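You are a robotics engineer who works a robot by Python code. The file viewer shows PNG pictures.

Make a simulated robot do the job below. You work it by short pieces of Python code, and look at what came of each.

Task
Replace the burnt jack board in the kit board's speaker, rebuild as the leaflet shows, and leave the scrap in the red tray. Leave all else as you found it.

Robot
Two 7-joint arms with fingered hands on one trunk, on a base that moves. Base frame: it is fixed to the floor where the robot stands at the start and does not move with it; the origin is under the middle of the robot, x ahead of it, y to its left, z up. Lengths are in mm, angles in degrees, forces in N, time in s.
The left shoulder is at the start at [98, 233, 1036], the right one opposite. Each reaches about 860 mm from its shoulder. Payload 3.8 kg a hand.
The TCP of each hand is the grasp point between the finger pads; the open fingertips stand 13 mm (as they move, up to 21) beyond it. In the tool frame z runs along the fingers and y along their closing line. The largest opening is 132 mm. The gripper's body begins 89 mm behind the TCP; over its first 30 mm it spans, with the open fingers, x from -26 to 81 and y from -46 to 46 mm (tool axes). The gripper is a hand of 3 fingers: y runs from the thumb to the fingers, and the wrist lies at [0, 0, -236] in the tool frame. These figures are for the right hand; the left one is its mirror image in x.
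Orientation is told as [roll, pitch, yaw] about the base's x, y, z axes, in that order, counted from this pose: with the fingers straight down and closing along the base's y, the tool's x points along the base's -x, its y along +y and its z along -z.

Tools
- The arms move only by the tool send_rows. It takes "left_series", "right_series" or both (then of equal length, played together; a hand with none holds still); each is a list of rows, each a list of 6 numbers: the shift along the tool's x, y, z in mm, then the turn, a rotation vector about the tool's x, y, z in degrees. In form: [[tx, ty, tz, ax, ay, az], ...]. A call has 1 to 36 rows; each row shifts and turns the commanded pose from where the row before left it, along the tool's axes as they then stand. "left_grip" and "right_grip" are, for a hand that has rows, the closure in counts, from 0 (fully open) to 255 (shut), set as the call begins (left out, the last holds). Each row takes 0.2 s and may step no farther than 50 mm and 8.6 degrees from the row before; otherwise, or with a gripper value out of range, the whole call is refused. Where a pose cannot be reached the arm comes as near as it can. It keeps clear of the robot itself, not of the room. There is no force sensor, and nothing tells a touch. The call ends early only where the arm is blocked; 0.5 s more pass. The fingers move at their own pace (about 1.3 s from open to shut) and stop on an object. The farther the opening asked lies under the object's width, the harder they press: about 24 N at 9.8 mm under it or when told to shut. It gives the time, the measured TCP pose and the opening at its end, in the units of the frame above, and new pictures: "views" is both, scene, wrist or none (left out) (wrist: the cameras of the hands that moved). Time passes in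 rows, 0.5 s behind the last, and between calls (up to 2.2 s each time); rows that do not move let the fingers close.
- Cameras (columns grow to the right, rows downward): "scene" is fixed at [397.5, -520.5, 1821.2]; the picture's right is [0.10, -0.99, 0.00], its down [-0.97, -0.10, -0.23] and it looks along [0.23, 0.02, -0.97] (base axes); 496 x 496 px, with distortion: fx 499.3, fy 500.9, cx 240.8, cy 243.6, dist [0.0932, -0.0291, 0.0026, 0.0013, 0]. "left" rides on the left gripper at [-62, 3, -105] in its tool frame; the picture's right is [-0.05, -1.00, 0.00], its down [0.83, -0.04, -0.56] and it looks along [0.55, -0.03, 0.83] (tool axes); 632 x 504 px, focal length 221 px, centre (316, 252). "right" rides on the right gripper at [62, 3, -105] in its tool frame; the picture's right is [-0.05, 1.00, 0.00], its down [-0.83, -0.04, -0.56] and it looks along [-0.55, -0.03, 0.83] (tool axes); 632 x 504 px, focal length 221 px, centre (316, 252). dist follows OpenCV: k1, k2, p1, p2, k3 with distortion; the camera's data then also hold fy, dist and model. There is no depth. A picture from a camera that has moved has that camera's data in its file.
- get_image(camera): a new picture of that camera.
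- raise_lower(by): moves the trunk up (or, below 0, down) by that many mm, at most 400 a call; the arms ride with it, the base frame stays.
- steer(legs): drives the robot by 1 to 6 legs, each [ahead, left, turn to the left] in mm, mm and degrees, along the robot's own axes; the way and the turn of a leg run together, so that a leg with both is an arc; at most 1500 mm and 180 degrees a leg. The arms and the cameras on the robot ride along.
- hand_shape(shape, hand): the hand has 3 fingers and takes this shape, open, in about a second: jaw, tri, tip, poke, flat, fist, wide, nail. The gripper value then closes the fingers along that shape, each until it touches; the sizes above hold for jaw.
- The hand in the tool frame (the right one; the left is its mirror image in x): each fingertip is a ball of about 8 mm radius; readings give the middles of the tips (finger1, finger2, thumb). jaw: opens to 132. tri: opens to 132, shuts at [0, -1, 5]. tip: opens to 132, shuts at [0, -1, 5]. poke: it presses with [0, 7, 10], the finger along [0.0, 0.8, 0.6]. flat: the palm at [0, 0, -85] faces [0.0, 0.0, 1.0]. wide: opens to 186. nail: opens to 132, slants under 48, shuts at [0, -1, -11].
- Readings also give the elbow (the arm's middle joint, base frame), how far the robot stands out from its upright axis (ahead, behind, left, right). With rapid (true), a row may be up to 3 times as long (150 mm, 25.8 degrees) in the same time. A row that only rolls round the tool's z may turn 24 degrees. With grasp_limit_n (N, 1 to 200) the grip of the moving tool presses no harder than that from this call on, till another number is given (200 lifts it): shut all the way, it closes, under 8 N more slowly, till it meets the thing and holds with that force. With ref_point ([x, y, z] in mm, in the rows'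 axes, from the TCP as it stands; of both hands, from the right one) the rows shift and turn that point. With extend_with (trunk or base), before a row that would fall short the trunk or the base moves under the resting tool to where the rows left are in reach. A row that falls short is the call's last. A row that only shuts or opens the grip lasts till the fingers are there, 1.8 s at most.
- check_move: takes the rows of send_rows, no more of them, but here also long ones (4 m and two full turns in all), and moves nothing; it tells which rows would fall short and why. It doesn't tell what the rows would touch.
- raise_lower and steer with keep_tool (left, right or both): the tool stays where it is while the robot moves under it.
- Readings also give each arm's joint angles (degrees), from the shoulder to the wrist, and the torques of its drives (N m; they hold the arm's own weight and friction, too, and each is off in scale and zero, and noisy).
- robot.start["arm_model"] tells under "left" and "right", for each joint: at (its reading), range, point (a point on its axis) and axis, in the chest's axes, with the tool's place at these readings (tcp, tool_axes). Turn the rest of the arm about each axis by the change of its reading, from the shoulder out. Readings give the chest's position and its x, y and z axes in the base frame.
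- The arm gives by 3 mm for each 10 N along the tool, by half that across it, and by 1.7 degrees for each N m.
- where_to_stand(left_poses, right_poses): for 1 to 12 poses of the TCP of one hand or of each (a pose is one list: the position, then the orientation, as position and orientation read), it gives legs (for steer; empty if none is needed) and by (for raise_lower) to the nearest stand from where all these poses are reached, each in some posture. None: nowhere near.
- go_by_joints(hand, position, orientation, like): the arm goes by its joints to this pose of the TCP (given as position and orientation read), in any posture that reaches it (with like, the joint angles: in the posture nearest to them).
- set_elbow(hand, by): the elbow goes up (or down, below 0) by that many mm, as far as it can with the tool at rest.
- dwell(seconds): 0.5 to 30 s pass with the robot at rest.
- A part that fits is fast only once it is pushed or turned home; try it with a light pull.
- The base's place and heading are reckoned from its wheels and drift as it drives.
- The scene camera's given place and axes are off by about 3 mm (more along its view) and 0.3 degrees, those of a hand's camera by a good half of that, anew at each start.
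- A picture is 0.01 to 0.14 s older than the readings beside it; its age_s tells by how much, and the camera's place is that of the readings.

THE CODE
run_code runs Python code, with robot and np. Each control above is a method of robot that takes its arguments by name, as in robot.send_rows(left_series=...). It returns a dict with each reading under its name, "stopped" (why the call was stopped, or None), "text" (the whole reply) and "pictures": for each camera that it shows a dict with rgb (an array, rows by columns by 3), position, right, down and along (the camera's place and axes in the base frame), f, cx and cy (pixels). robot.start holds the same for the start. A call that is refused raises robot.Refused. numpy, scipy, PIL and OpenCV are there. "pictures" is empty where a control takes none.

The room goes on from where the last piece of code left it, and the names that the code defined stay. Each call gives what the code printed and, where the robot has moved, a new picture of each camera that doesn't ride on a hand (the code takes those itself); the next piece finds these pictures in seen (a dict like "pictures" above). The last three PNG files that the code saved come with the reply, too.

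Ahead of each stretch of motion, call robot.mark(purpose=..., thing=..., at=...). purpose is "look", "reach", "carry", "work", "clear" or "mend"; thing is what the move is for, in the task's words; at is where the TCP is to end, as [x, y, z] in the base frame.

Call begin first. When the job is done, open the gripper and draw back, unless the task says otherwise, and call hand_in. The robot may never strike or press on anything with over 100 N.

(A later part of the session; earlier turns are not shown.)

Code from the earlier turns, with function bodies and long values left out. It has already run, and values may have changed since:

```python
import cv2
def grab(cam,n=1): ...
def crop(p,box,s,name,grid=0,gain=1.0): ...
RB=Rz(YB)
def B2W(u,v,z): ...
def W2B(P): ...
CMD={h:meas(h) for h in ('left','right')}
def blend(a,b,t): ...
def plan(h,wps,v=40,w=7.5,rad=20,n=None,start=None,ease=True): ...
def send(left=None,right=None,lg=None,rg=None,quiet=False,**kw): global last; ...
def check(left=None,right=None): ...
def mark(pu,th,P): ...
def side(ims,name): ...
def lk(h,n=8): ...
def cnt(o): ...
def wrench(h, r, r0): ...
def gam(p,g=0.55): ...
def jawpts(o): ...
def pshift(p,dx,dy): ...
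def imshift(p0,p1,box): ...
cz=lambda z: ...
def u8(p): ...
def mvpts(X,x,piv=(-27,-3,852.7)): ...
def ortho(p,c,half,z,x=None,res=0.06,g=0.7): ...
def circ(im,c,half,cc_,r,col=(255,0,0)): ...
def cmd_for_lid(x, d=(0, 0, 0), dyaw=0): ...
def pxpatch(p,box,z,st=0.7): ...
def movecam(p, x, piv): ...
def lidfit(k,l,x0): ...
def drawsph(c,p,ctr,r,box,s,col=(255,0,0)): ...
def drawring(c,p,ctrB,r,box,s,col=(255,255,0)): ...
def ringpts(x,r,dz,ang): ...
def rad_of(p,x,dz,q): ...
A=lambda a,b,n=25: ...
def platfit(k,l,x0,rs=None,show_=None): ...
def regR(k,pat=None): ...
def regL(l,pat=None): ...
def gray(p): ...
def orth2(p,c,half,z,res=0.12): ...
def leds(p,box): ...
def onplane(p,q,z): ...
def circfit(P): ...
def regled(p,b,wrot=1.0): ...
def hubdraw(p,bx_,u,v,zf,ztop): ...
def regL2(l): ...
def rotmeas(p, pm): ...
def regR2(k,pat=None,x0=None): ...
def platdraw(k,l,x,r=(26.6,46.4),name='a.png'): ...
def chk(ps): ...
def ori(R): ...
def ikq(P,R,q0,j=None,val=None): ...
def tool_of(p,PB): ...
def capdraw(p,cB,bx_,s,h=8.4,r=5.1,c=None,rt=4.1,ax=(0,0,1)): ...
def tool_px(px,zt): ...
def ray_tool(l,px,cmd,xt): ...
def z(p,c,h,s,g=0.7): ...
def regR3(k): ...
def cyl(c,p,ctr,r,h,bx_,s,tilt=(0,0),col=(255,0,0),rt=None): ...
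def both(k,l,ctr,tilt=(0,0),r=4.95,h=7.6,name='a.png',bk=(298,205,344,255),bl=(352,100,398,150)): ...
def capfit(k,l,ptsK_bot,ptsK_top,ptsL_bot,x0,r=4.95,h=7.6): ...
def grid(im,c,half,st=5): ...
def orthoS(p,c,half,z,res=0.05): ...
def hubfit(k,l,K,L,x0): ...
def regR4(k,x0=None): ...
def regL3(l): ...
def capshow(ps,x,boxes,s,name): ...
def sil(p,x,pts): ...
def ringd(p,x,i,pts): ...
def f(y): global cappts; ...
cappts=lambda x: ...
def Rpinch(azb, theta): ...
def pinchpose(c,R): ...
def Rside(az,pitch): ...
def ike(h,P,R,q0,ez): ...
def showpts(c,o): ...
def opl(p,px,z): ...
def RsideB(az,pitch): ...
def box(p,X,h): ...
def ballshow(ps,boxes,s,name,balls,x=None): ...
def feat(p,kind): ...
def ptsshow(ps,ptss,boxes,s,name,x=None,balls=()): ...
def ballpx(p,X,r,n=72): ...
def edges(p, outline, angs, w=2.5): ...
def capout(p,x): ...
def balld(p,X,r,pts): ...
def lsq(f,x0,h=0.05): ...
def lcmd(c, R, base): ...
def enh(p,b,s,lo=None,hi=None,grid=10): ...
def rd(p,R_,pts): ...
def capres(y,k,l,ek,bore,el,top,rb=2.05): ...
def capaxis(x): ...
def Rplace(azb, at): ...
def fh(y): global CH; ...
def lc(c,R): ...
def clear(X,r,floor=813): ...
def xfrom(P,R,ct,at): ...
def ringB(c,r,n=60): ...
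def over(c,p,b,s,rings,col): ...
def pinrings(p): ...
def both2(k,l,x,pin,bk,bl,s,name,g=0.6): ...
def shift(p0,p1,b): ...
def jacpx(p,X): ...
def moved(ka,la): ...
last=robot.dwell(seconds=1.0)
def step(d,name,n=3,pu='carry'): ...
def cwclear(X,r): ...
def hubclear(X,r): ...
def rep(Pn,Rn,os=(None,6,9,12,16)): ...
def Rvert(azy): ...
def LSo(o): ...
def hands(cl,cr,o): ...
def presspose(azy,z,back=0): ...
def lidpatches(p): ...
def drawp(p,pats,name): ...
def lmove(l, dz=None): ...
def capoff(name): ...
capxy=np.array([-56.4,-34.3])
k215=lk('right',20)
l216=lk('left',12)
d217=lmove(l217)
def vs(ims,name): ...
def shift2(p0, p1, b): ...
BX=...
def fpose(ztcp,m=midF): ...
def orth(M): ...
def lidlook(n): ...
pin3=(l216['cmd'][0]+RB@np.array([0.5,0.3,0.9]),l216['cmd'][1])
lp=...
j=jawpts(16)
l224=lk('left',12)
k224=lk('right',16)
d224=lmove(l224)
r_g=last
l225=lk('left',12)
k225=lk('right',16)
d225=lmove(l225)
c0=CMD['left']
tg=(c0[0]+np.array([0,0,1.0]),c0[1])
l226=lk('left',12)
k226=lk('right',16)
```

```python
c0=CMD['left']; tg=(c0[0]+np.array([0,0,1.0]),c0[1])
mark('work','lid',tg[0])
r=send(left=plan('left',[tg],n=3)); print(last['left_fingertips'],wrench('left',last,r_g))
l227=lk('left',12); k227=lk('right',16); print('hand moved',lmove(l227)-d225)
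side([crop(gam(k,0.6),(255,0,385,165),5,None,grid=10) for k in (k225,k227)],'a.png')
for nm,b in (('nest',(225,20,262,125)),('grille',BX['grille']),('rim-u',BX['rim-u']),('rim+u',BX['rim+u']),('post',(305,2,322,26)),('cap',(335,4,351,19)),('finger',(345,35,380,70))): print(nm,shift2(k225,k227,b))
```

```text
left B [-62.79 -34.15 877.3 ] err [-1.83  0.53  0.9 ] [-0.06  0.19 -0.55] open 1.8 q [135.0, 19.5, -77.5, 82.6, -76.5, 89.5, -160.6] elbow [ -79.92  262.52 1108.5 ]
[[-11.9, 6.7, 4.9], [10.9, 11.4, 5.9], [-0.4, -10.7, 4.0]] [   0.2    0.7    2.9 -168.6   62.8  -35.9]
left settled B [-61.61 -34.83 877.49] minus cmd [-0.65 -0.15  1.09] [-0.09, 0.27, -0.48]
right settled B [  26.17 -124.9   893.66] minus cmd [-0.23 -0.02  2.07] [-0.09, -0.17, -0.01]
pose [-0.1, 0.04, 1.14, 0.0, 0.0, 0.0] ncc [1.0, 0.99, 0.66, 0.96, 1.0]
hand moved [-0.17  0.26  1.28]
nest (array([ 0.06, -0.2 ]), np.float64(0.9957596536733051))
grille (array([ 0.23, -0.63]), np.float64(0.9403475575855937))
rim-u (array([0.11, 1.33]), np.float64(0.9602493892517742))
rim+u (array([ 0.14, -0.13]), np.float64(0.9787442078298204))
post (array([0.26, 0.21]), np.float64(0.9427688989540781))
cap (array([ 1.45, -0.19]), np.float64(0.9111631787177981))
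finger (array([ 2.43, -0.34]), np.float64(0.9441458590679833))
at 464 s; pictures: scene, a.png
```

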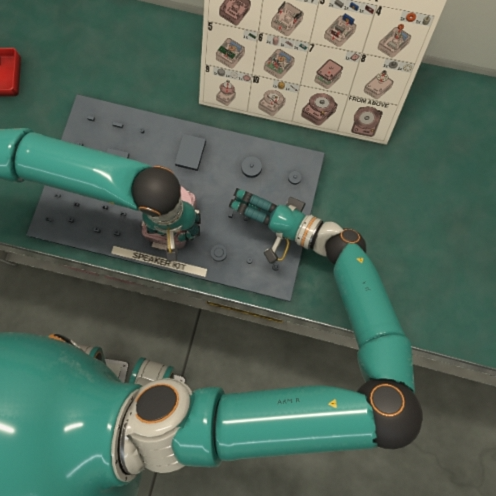

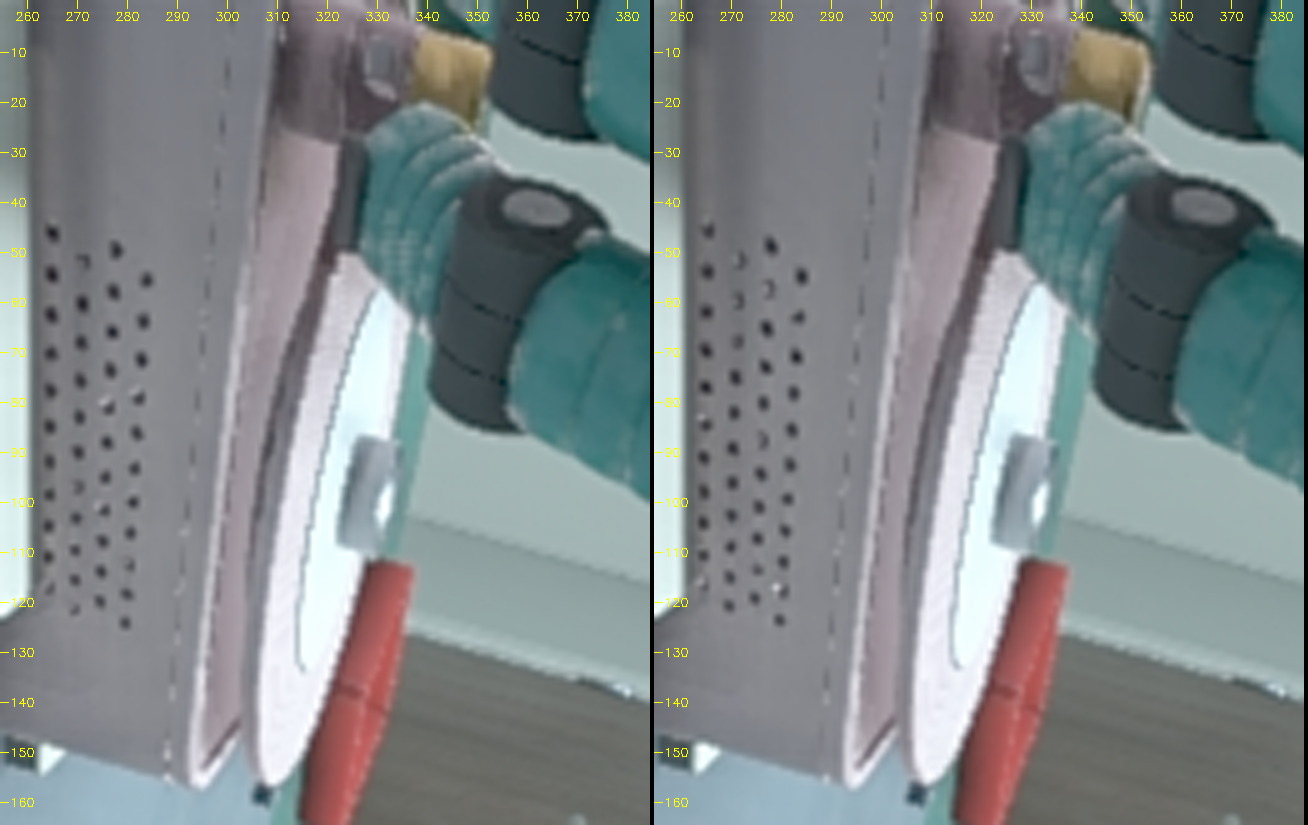

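```python
c0=CMD['left']; tg=(c0[0]+np.array([0,0,30.]),c0[1])
mark('clear','gold cap',tg[0])
r=send(left=[c0]*2+plan('left',[tg],n=3),lg=cnt(44),grasp_limit_n=200)
l228=lk('left',16); k228=lk('right',20)
side([crop(gam(k,0.7),(295,0,365,52),8,None,grid=5) for k in (k215,k227,k228)],'a.png')
side([crop(gam(k228,0.6),(215,0,375,175),5,None,grid=10),crop(gam(l228,0.75),(255,140,430,325),5,None,grid=10)],'b.png')
g=shift2(k215,k228,BX['grille'])[0]; print(g,{nm:round(float(shift2(k215,k228,b)[0][0]-g[0]),2) for nm,b in list(BX.items())[2:]+[('post',(307,2,326,28)),('cap',(333,2,355,36))]})
```

```text
left B [-62.53 -31.78 908.2 ] err [-1.56  2.89  1.8 ] [-0.16  0.16 -0.45] open 43.1 q [137.3, 20.1, -75.4, 81.1, -74.4, 92.3, -161.4] elbow [ -86.5   266.12 1123.9 ]
left settled B [-61.59 -33.9  908.64] minus cmd [-0.63  0.78  2.24] [-0.11, 0.22, -0.33]
right settled B [  26.16 -124.9   893.66] minus cmd [-0.23 -0.01  2.07] [-0.1, -0.17, -0.0]
[ 0.63 -0.35] {'rim+u': 0.23, 'spindle': -0.08, 'label': -0.32, 'platter+u': -0.54, 'post': -0.14, 'cap': 0.18}
at 467 s; pictures: scene, a.png, b.png
```

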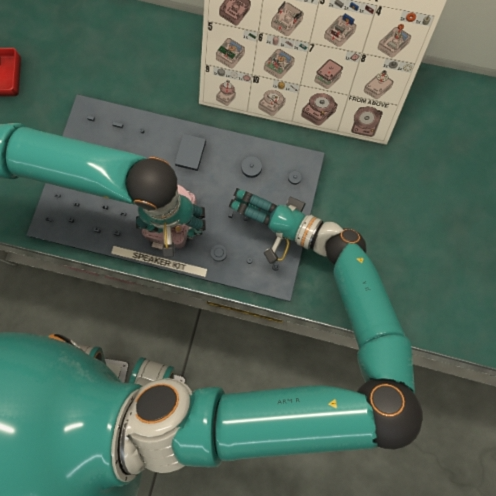

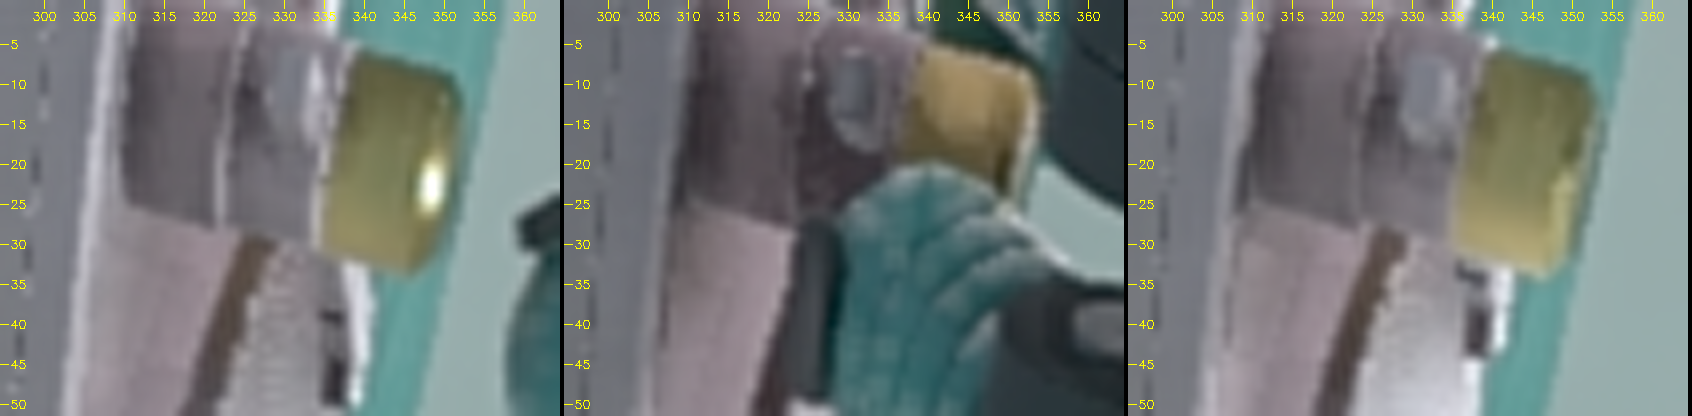

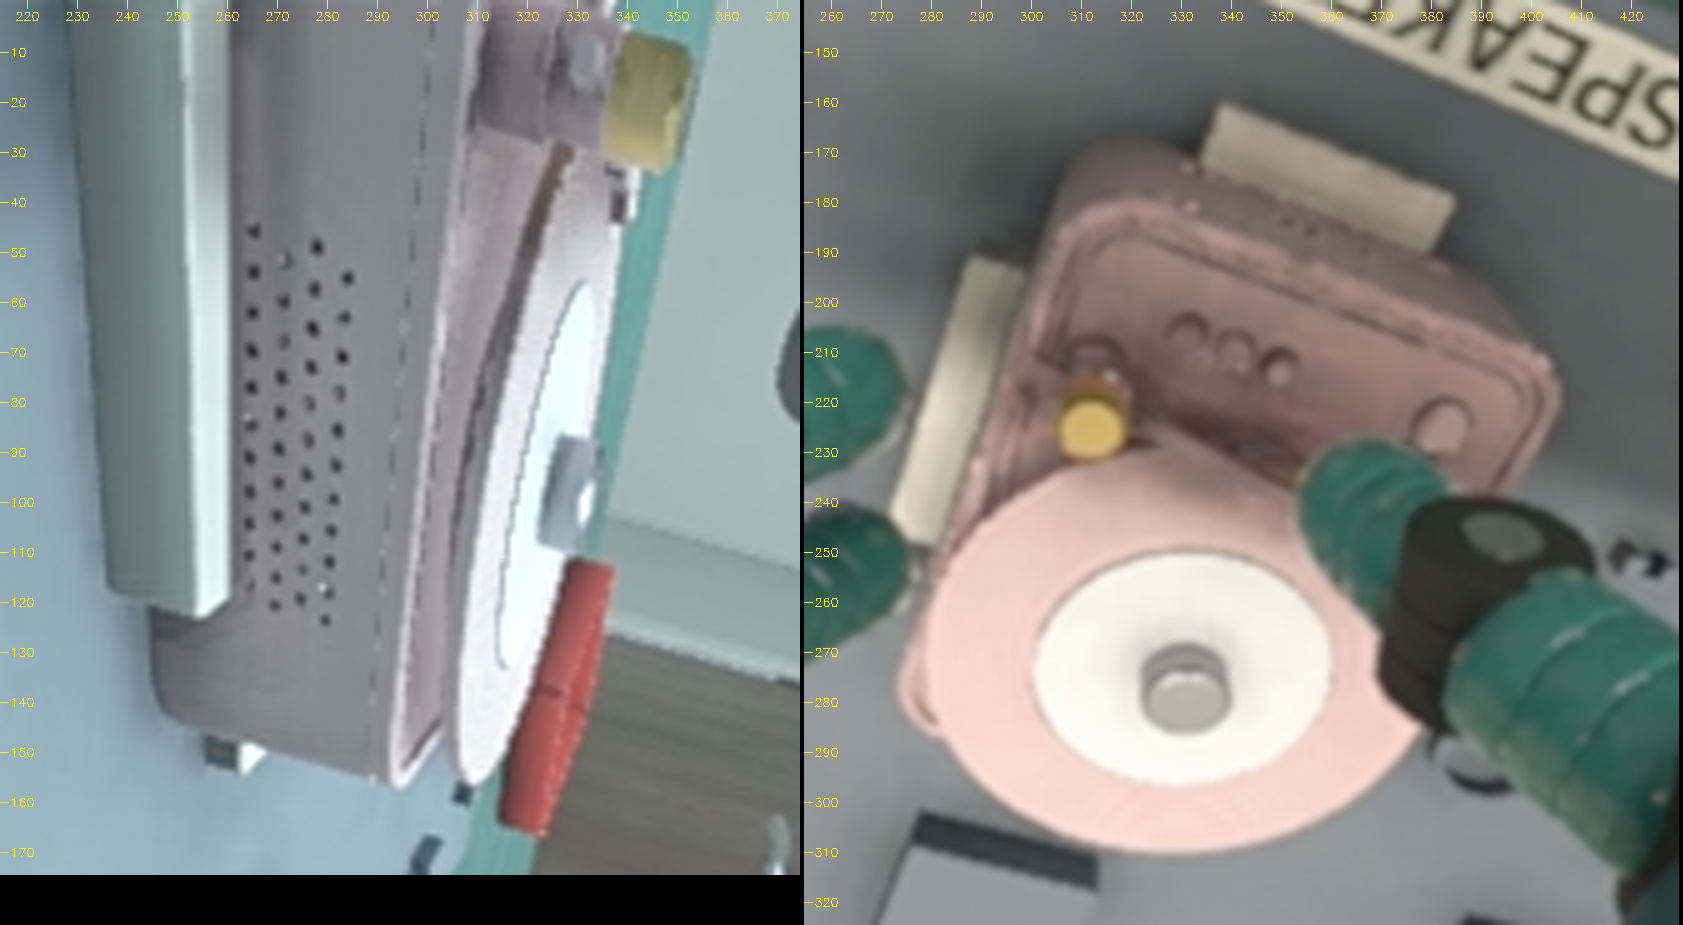

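```python
cl=CMD['left']; cr=CMD['right']
Lend=(B2W(-85,150,975),cl[1]); Rend=(cr[0]+RB@np.array([-25,-110,105.]),cr[1])
lp=plan('left',[(cl[0]+RB@np.array([0,15,40.]),cl[1]),Lend],v=32,rad=30)
rp=plan('right',[(cr[0]+RB@np.array([0,-15,55.]),cr[1]),Rend],n=len(lp),rad=30)
check(left=lp,right=rp)
mark('clear','speaker',Lend[0])
r=send(left=lp,right=rp,lg=0,rg=0,grasp_limit_n=200)
l229=lk('left',16); k229=lk('right',16)
side([u8(gam(l229,0.75)),u8(gam(k229,0.75))],'a.png')
side([crop(gam(l229,0.7),box(l229,B2W(-27,0,850),75),6,None),crop(gam(k229,0.7),box(k229,B2W(-27,-4,850),60),7,None)],'b.png')
```

```text
9 every row is in reach
left fingertips at the last pose, as now bent (base frame): [[618.0, -212.0, 971.0], [642.0, -208.0, 971.0], [620.0, -150.0, 972.0]]
right fingertips at the last pose, as now bent (base frame): [[640.0, -580.0, 1000.0], [662.0, -587.0, 1006.0], [652.0, -587.0, 995.0]]
left B [-84.68 150.41 976.6 ] err [0.32 0.41 1.6 ] [-0.16  0.16 -0.55] open 130.8 q [136.5, 52.7, -67.3, 111.0, -64.2, 98.8, -160.5] elbow [-100.21  442.97 1153.2 ]
right B [   1.04 -235.83  997.8 ] err [-0.35 -0.95  1.21] [-0.11 -0.03  0.07] open 132.0 q [84.4, 116.1, -72.0, 93.3, 14.2, 74.2, 58.2] elbow [-343.46 -429.63 1118.9 ]
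left settled B [-84.18 150.14 976.76] minus cmd [0.82 0.14 1.76] [-0.25, 0.24, -0.39]
right settled B [   0.64 -234.86  998.07] minus cmd [-0.76  0.02  1.48] [-0.19, -0.14, 0.04]
at 469 s; pictures: scene, a.png, b.png
```

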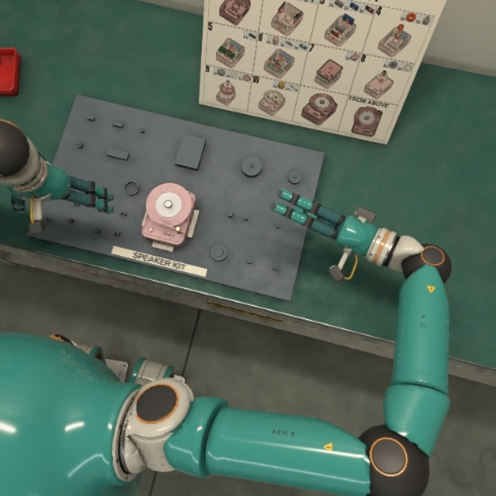

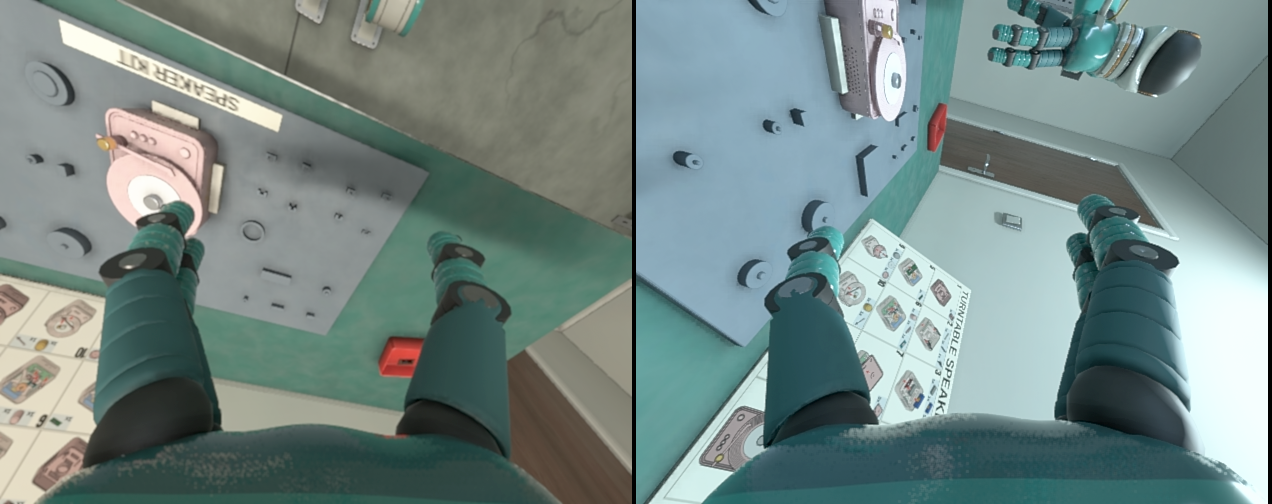

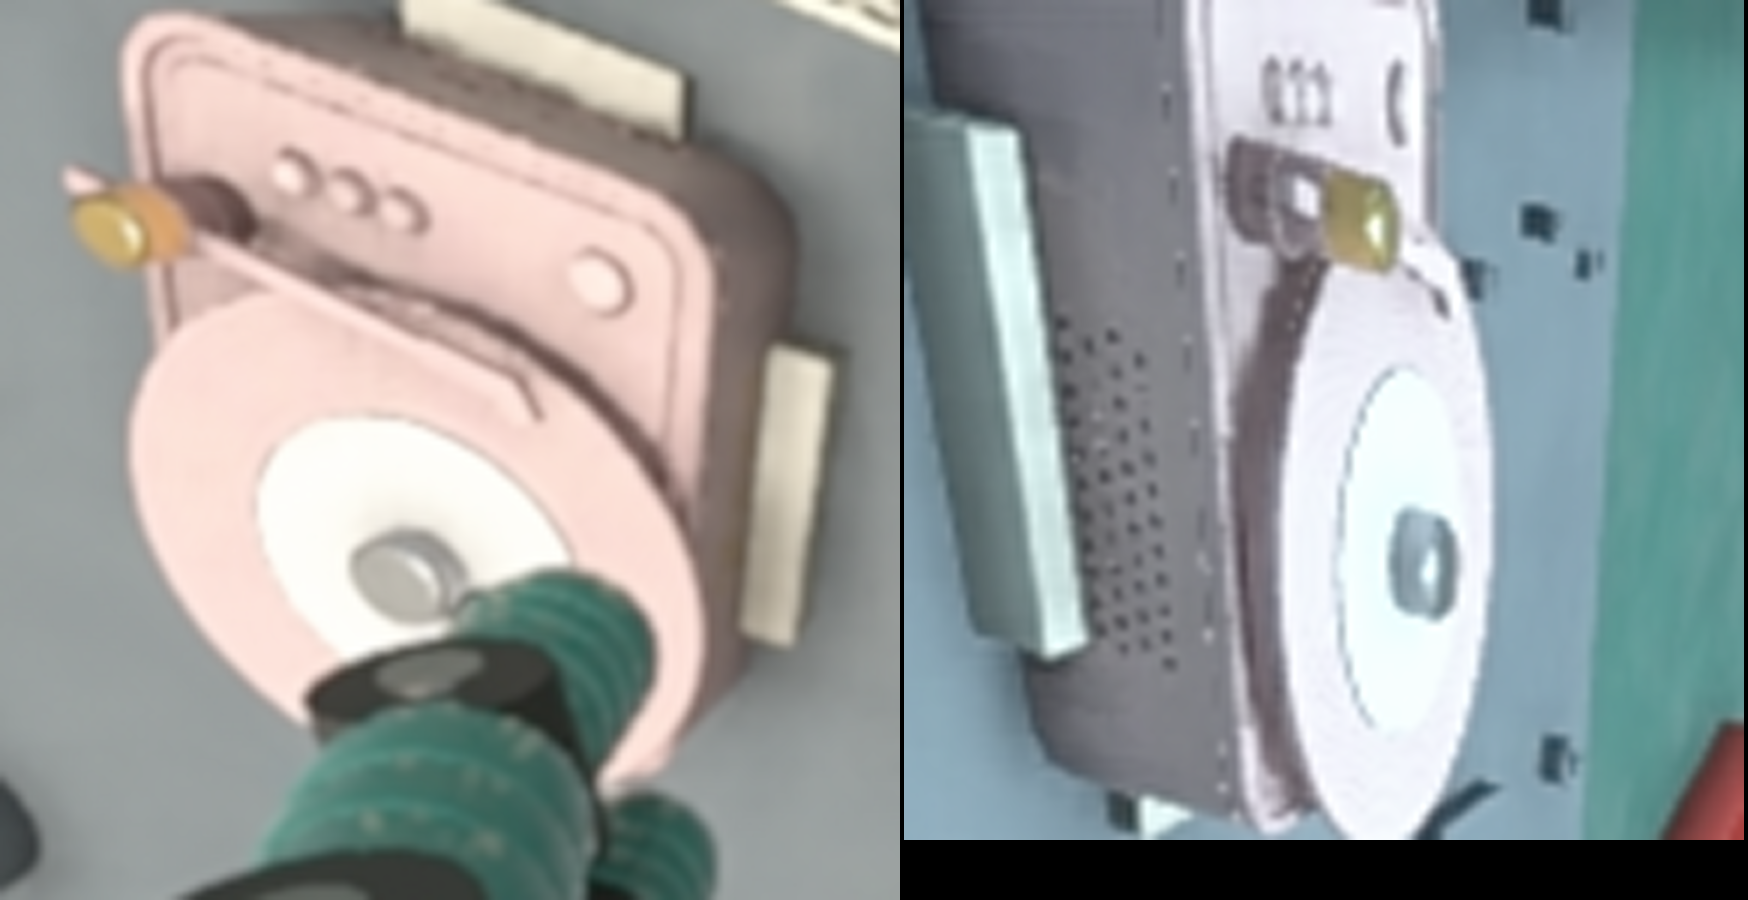

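```python
s0=robot.start['pictures']['scene']; s1=grab('scene',8)
side([cv2.resize(s['rgb'][0:340,0:460],None,fx=2,fy=2,interpolation=cv2.INTER_CUBIC) for s in (s0,s1)],'a.png')
side([crop(s0,(130,172,210,258),6,None),crop(s1,(130,172,210,258),6,None),crop(gam(l229,0.8),(370,322,440,392),7,None)],'b.png')
h=onplane(l229,np.array(box(l229,B2W(-27,0,850),75)[:2])+np.array([495,375])/6-0.5,864.5)[0]; p_=onplane(l229,np.array(box(l229,B2W(-27,0,850),75)[:2])+np.array([200,243])/6-0.5,864.5)[0]
print('tonearm az',np.degrees(np.arctan2(*(h-p_)[[1,0]])))
```

```text
tonearm az 83.94111792413737
at 469 s; pictures: a.png, b.png
```

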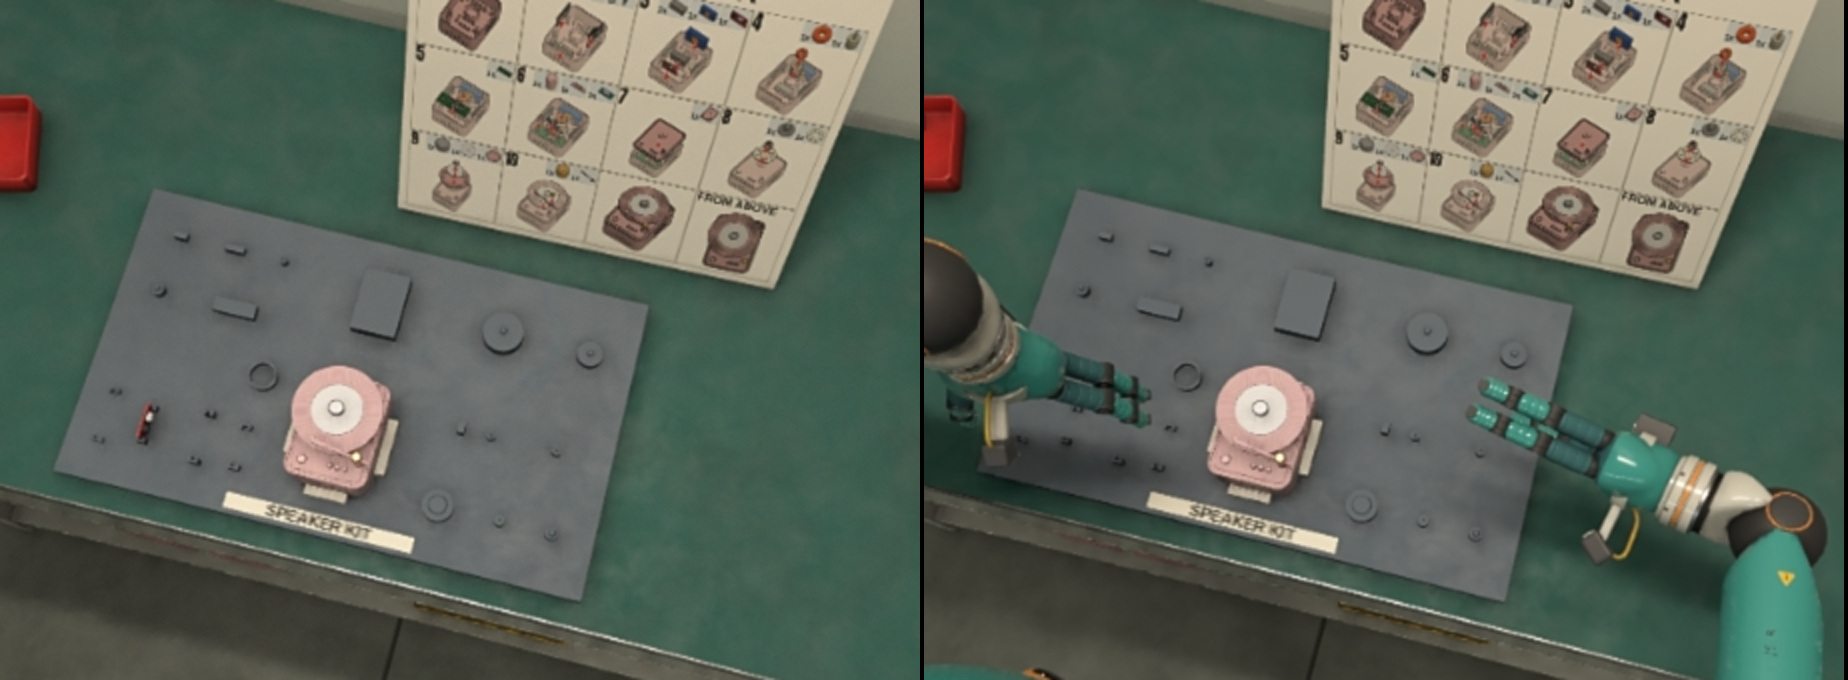

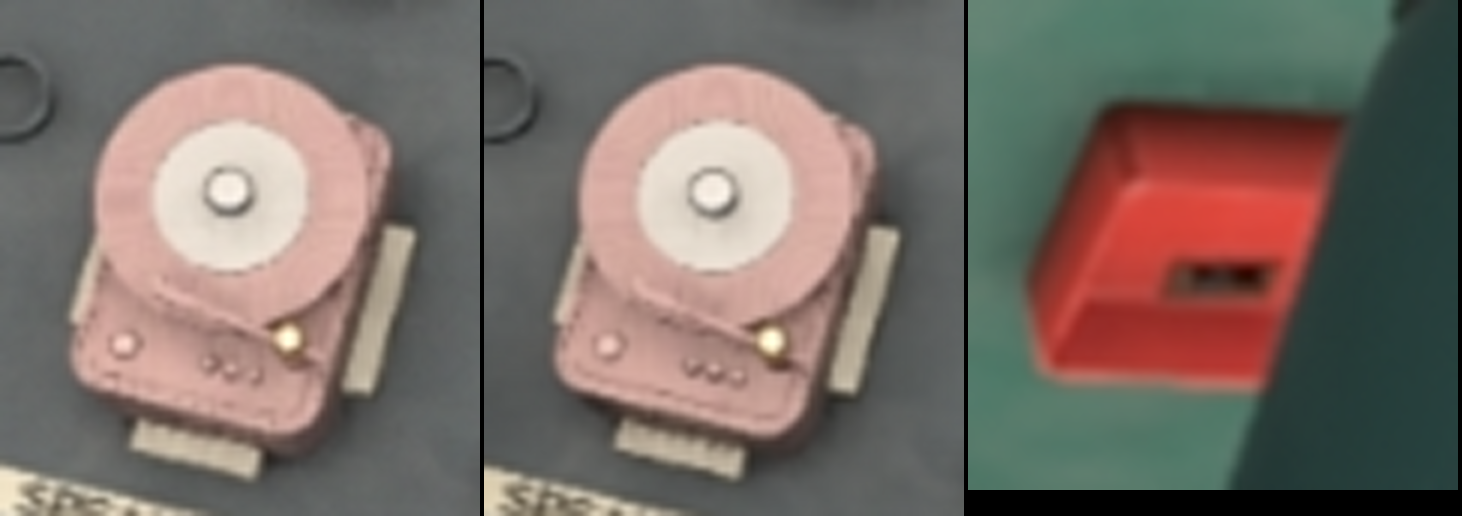

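Request:
hand_in()

```text
Handed in.
```

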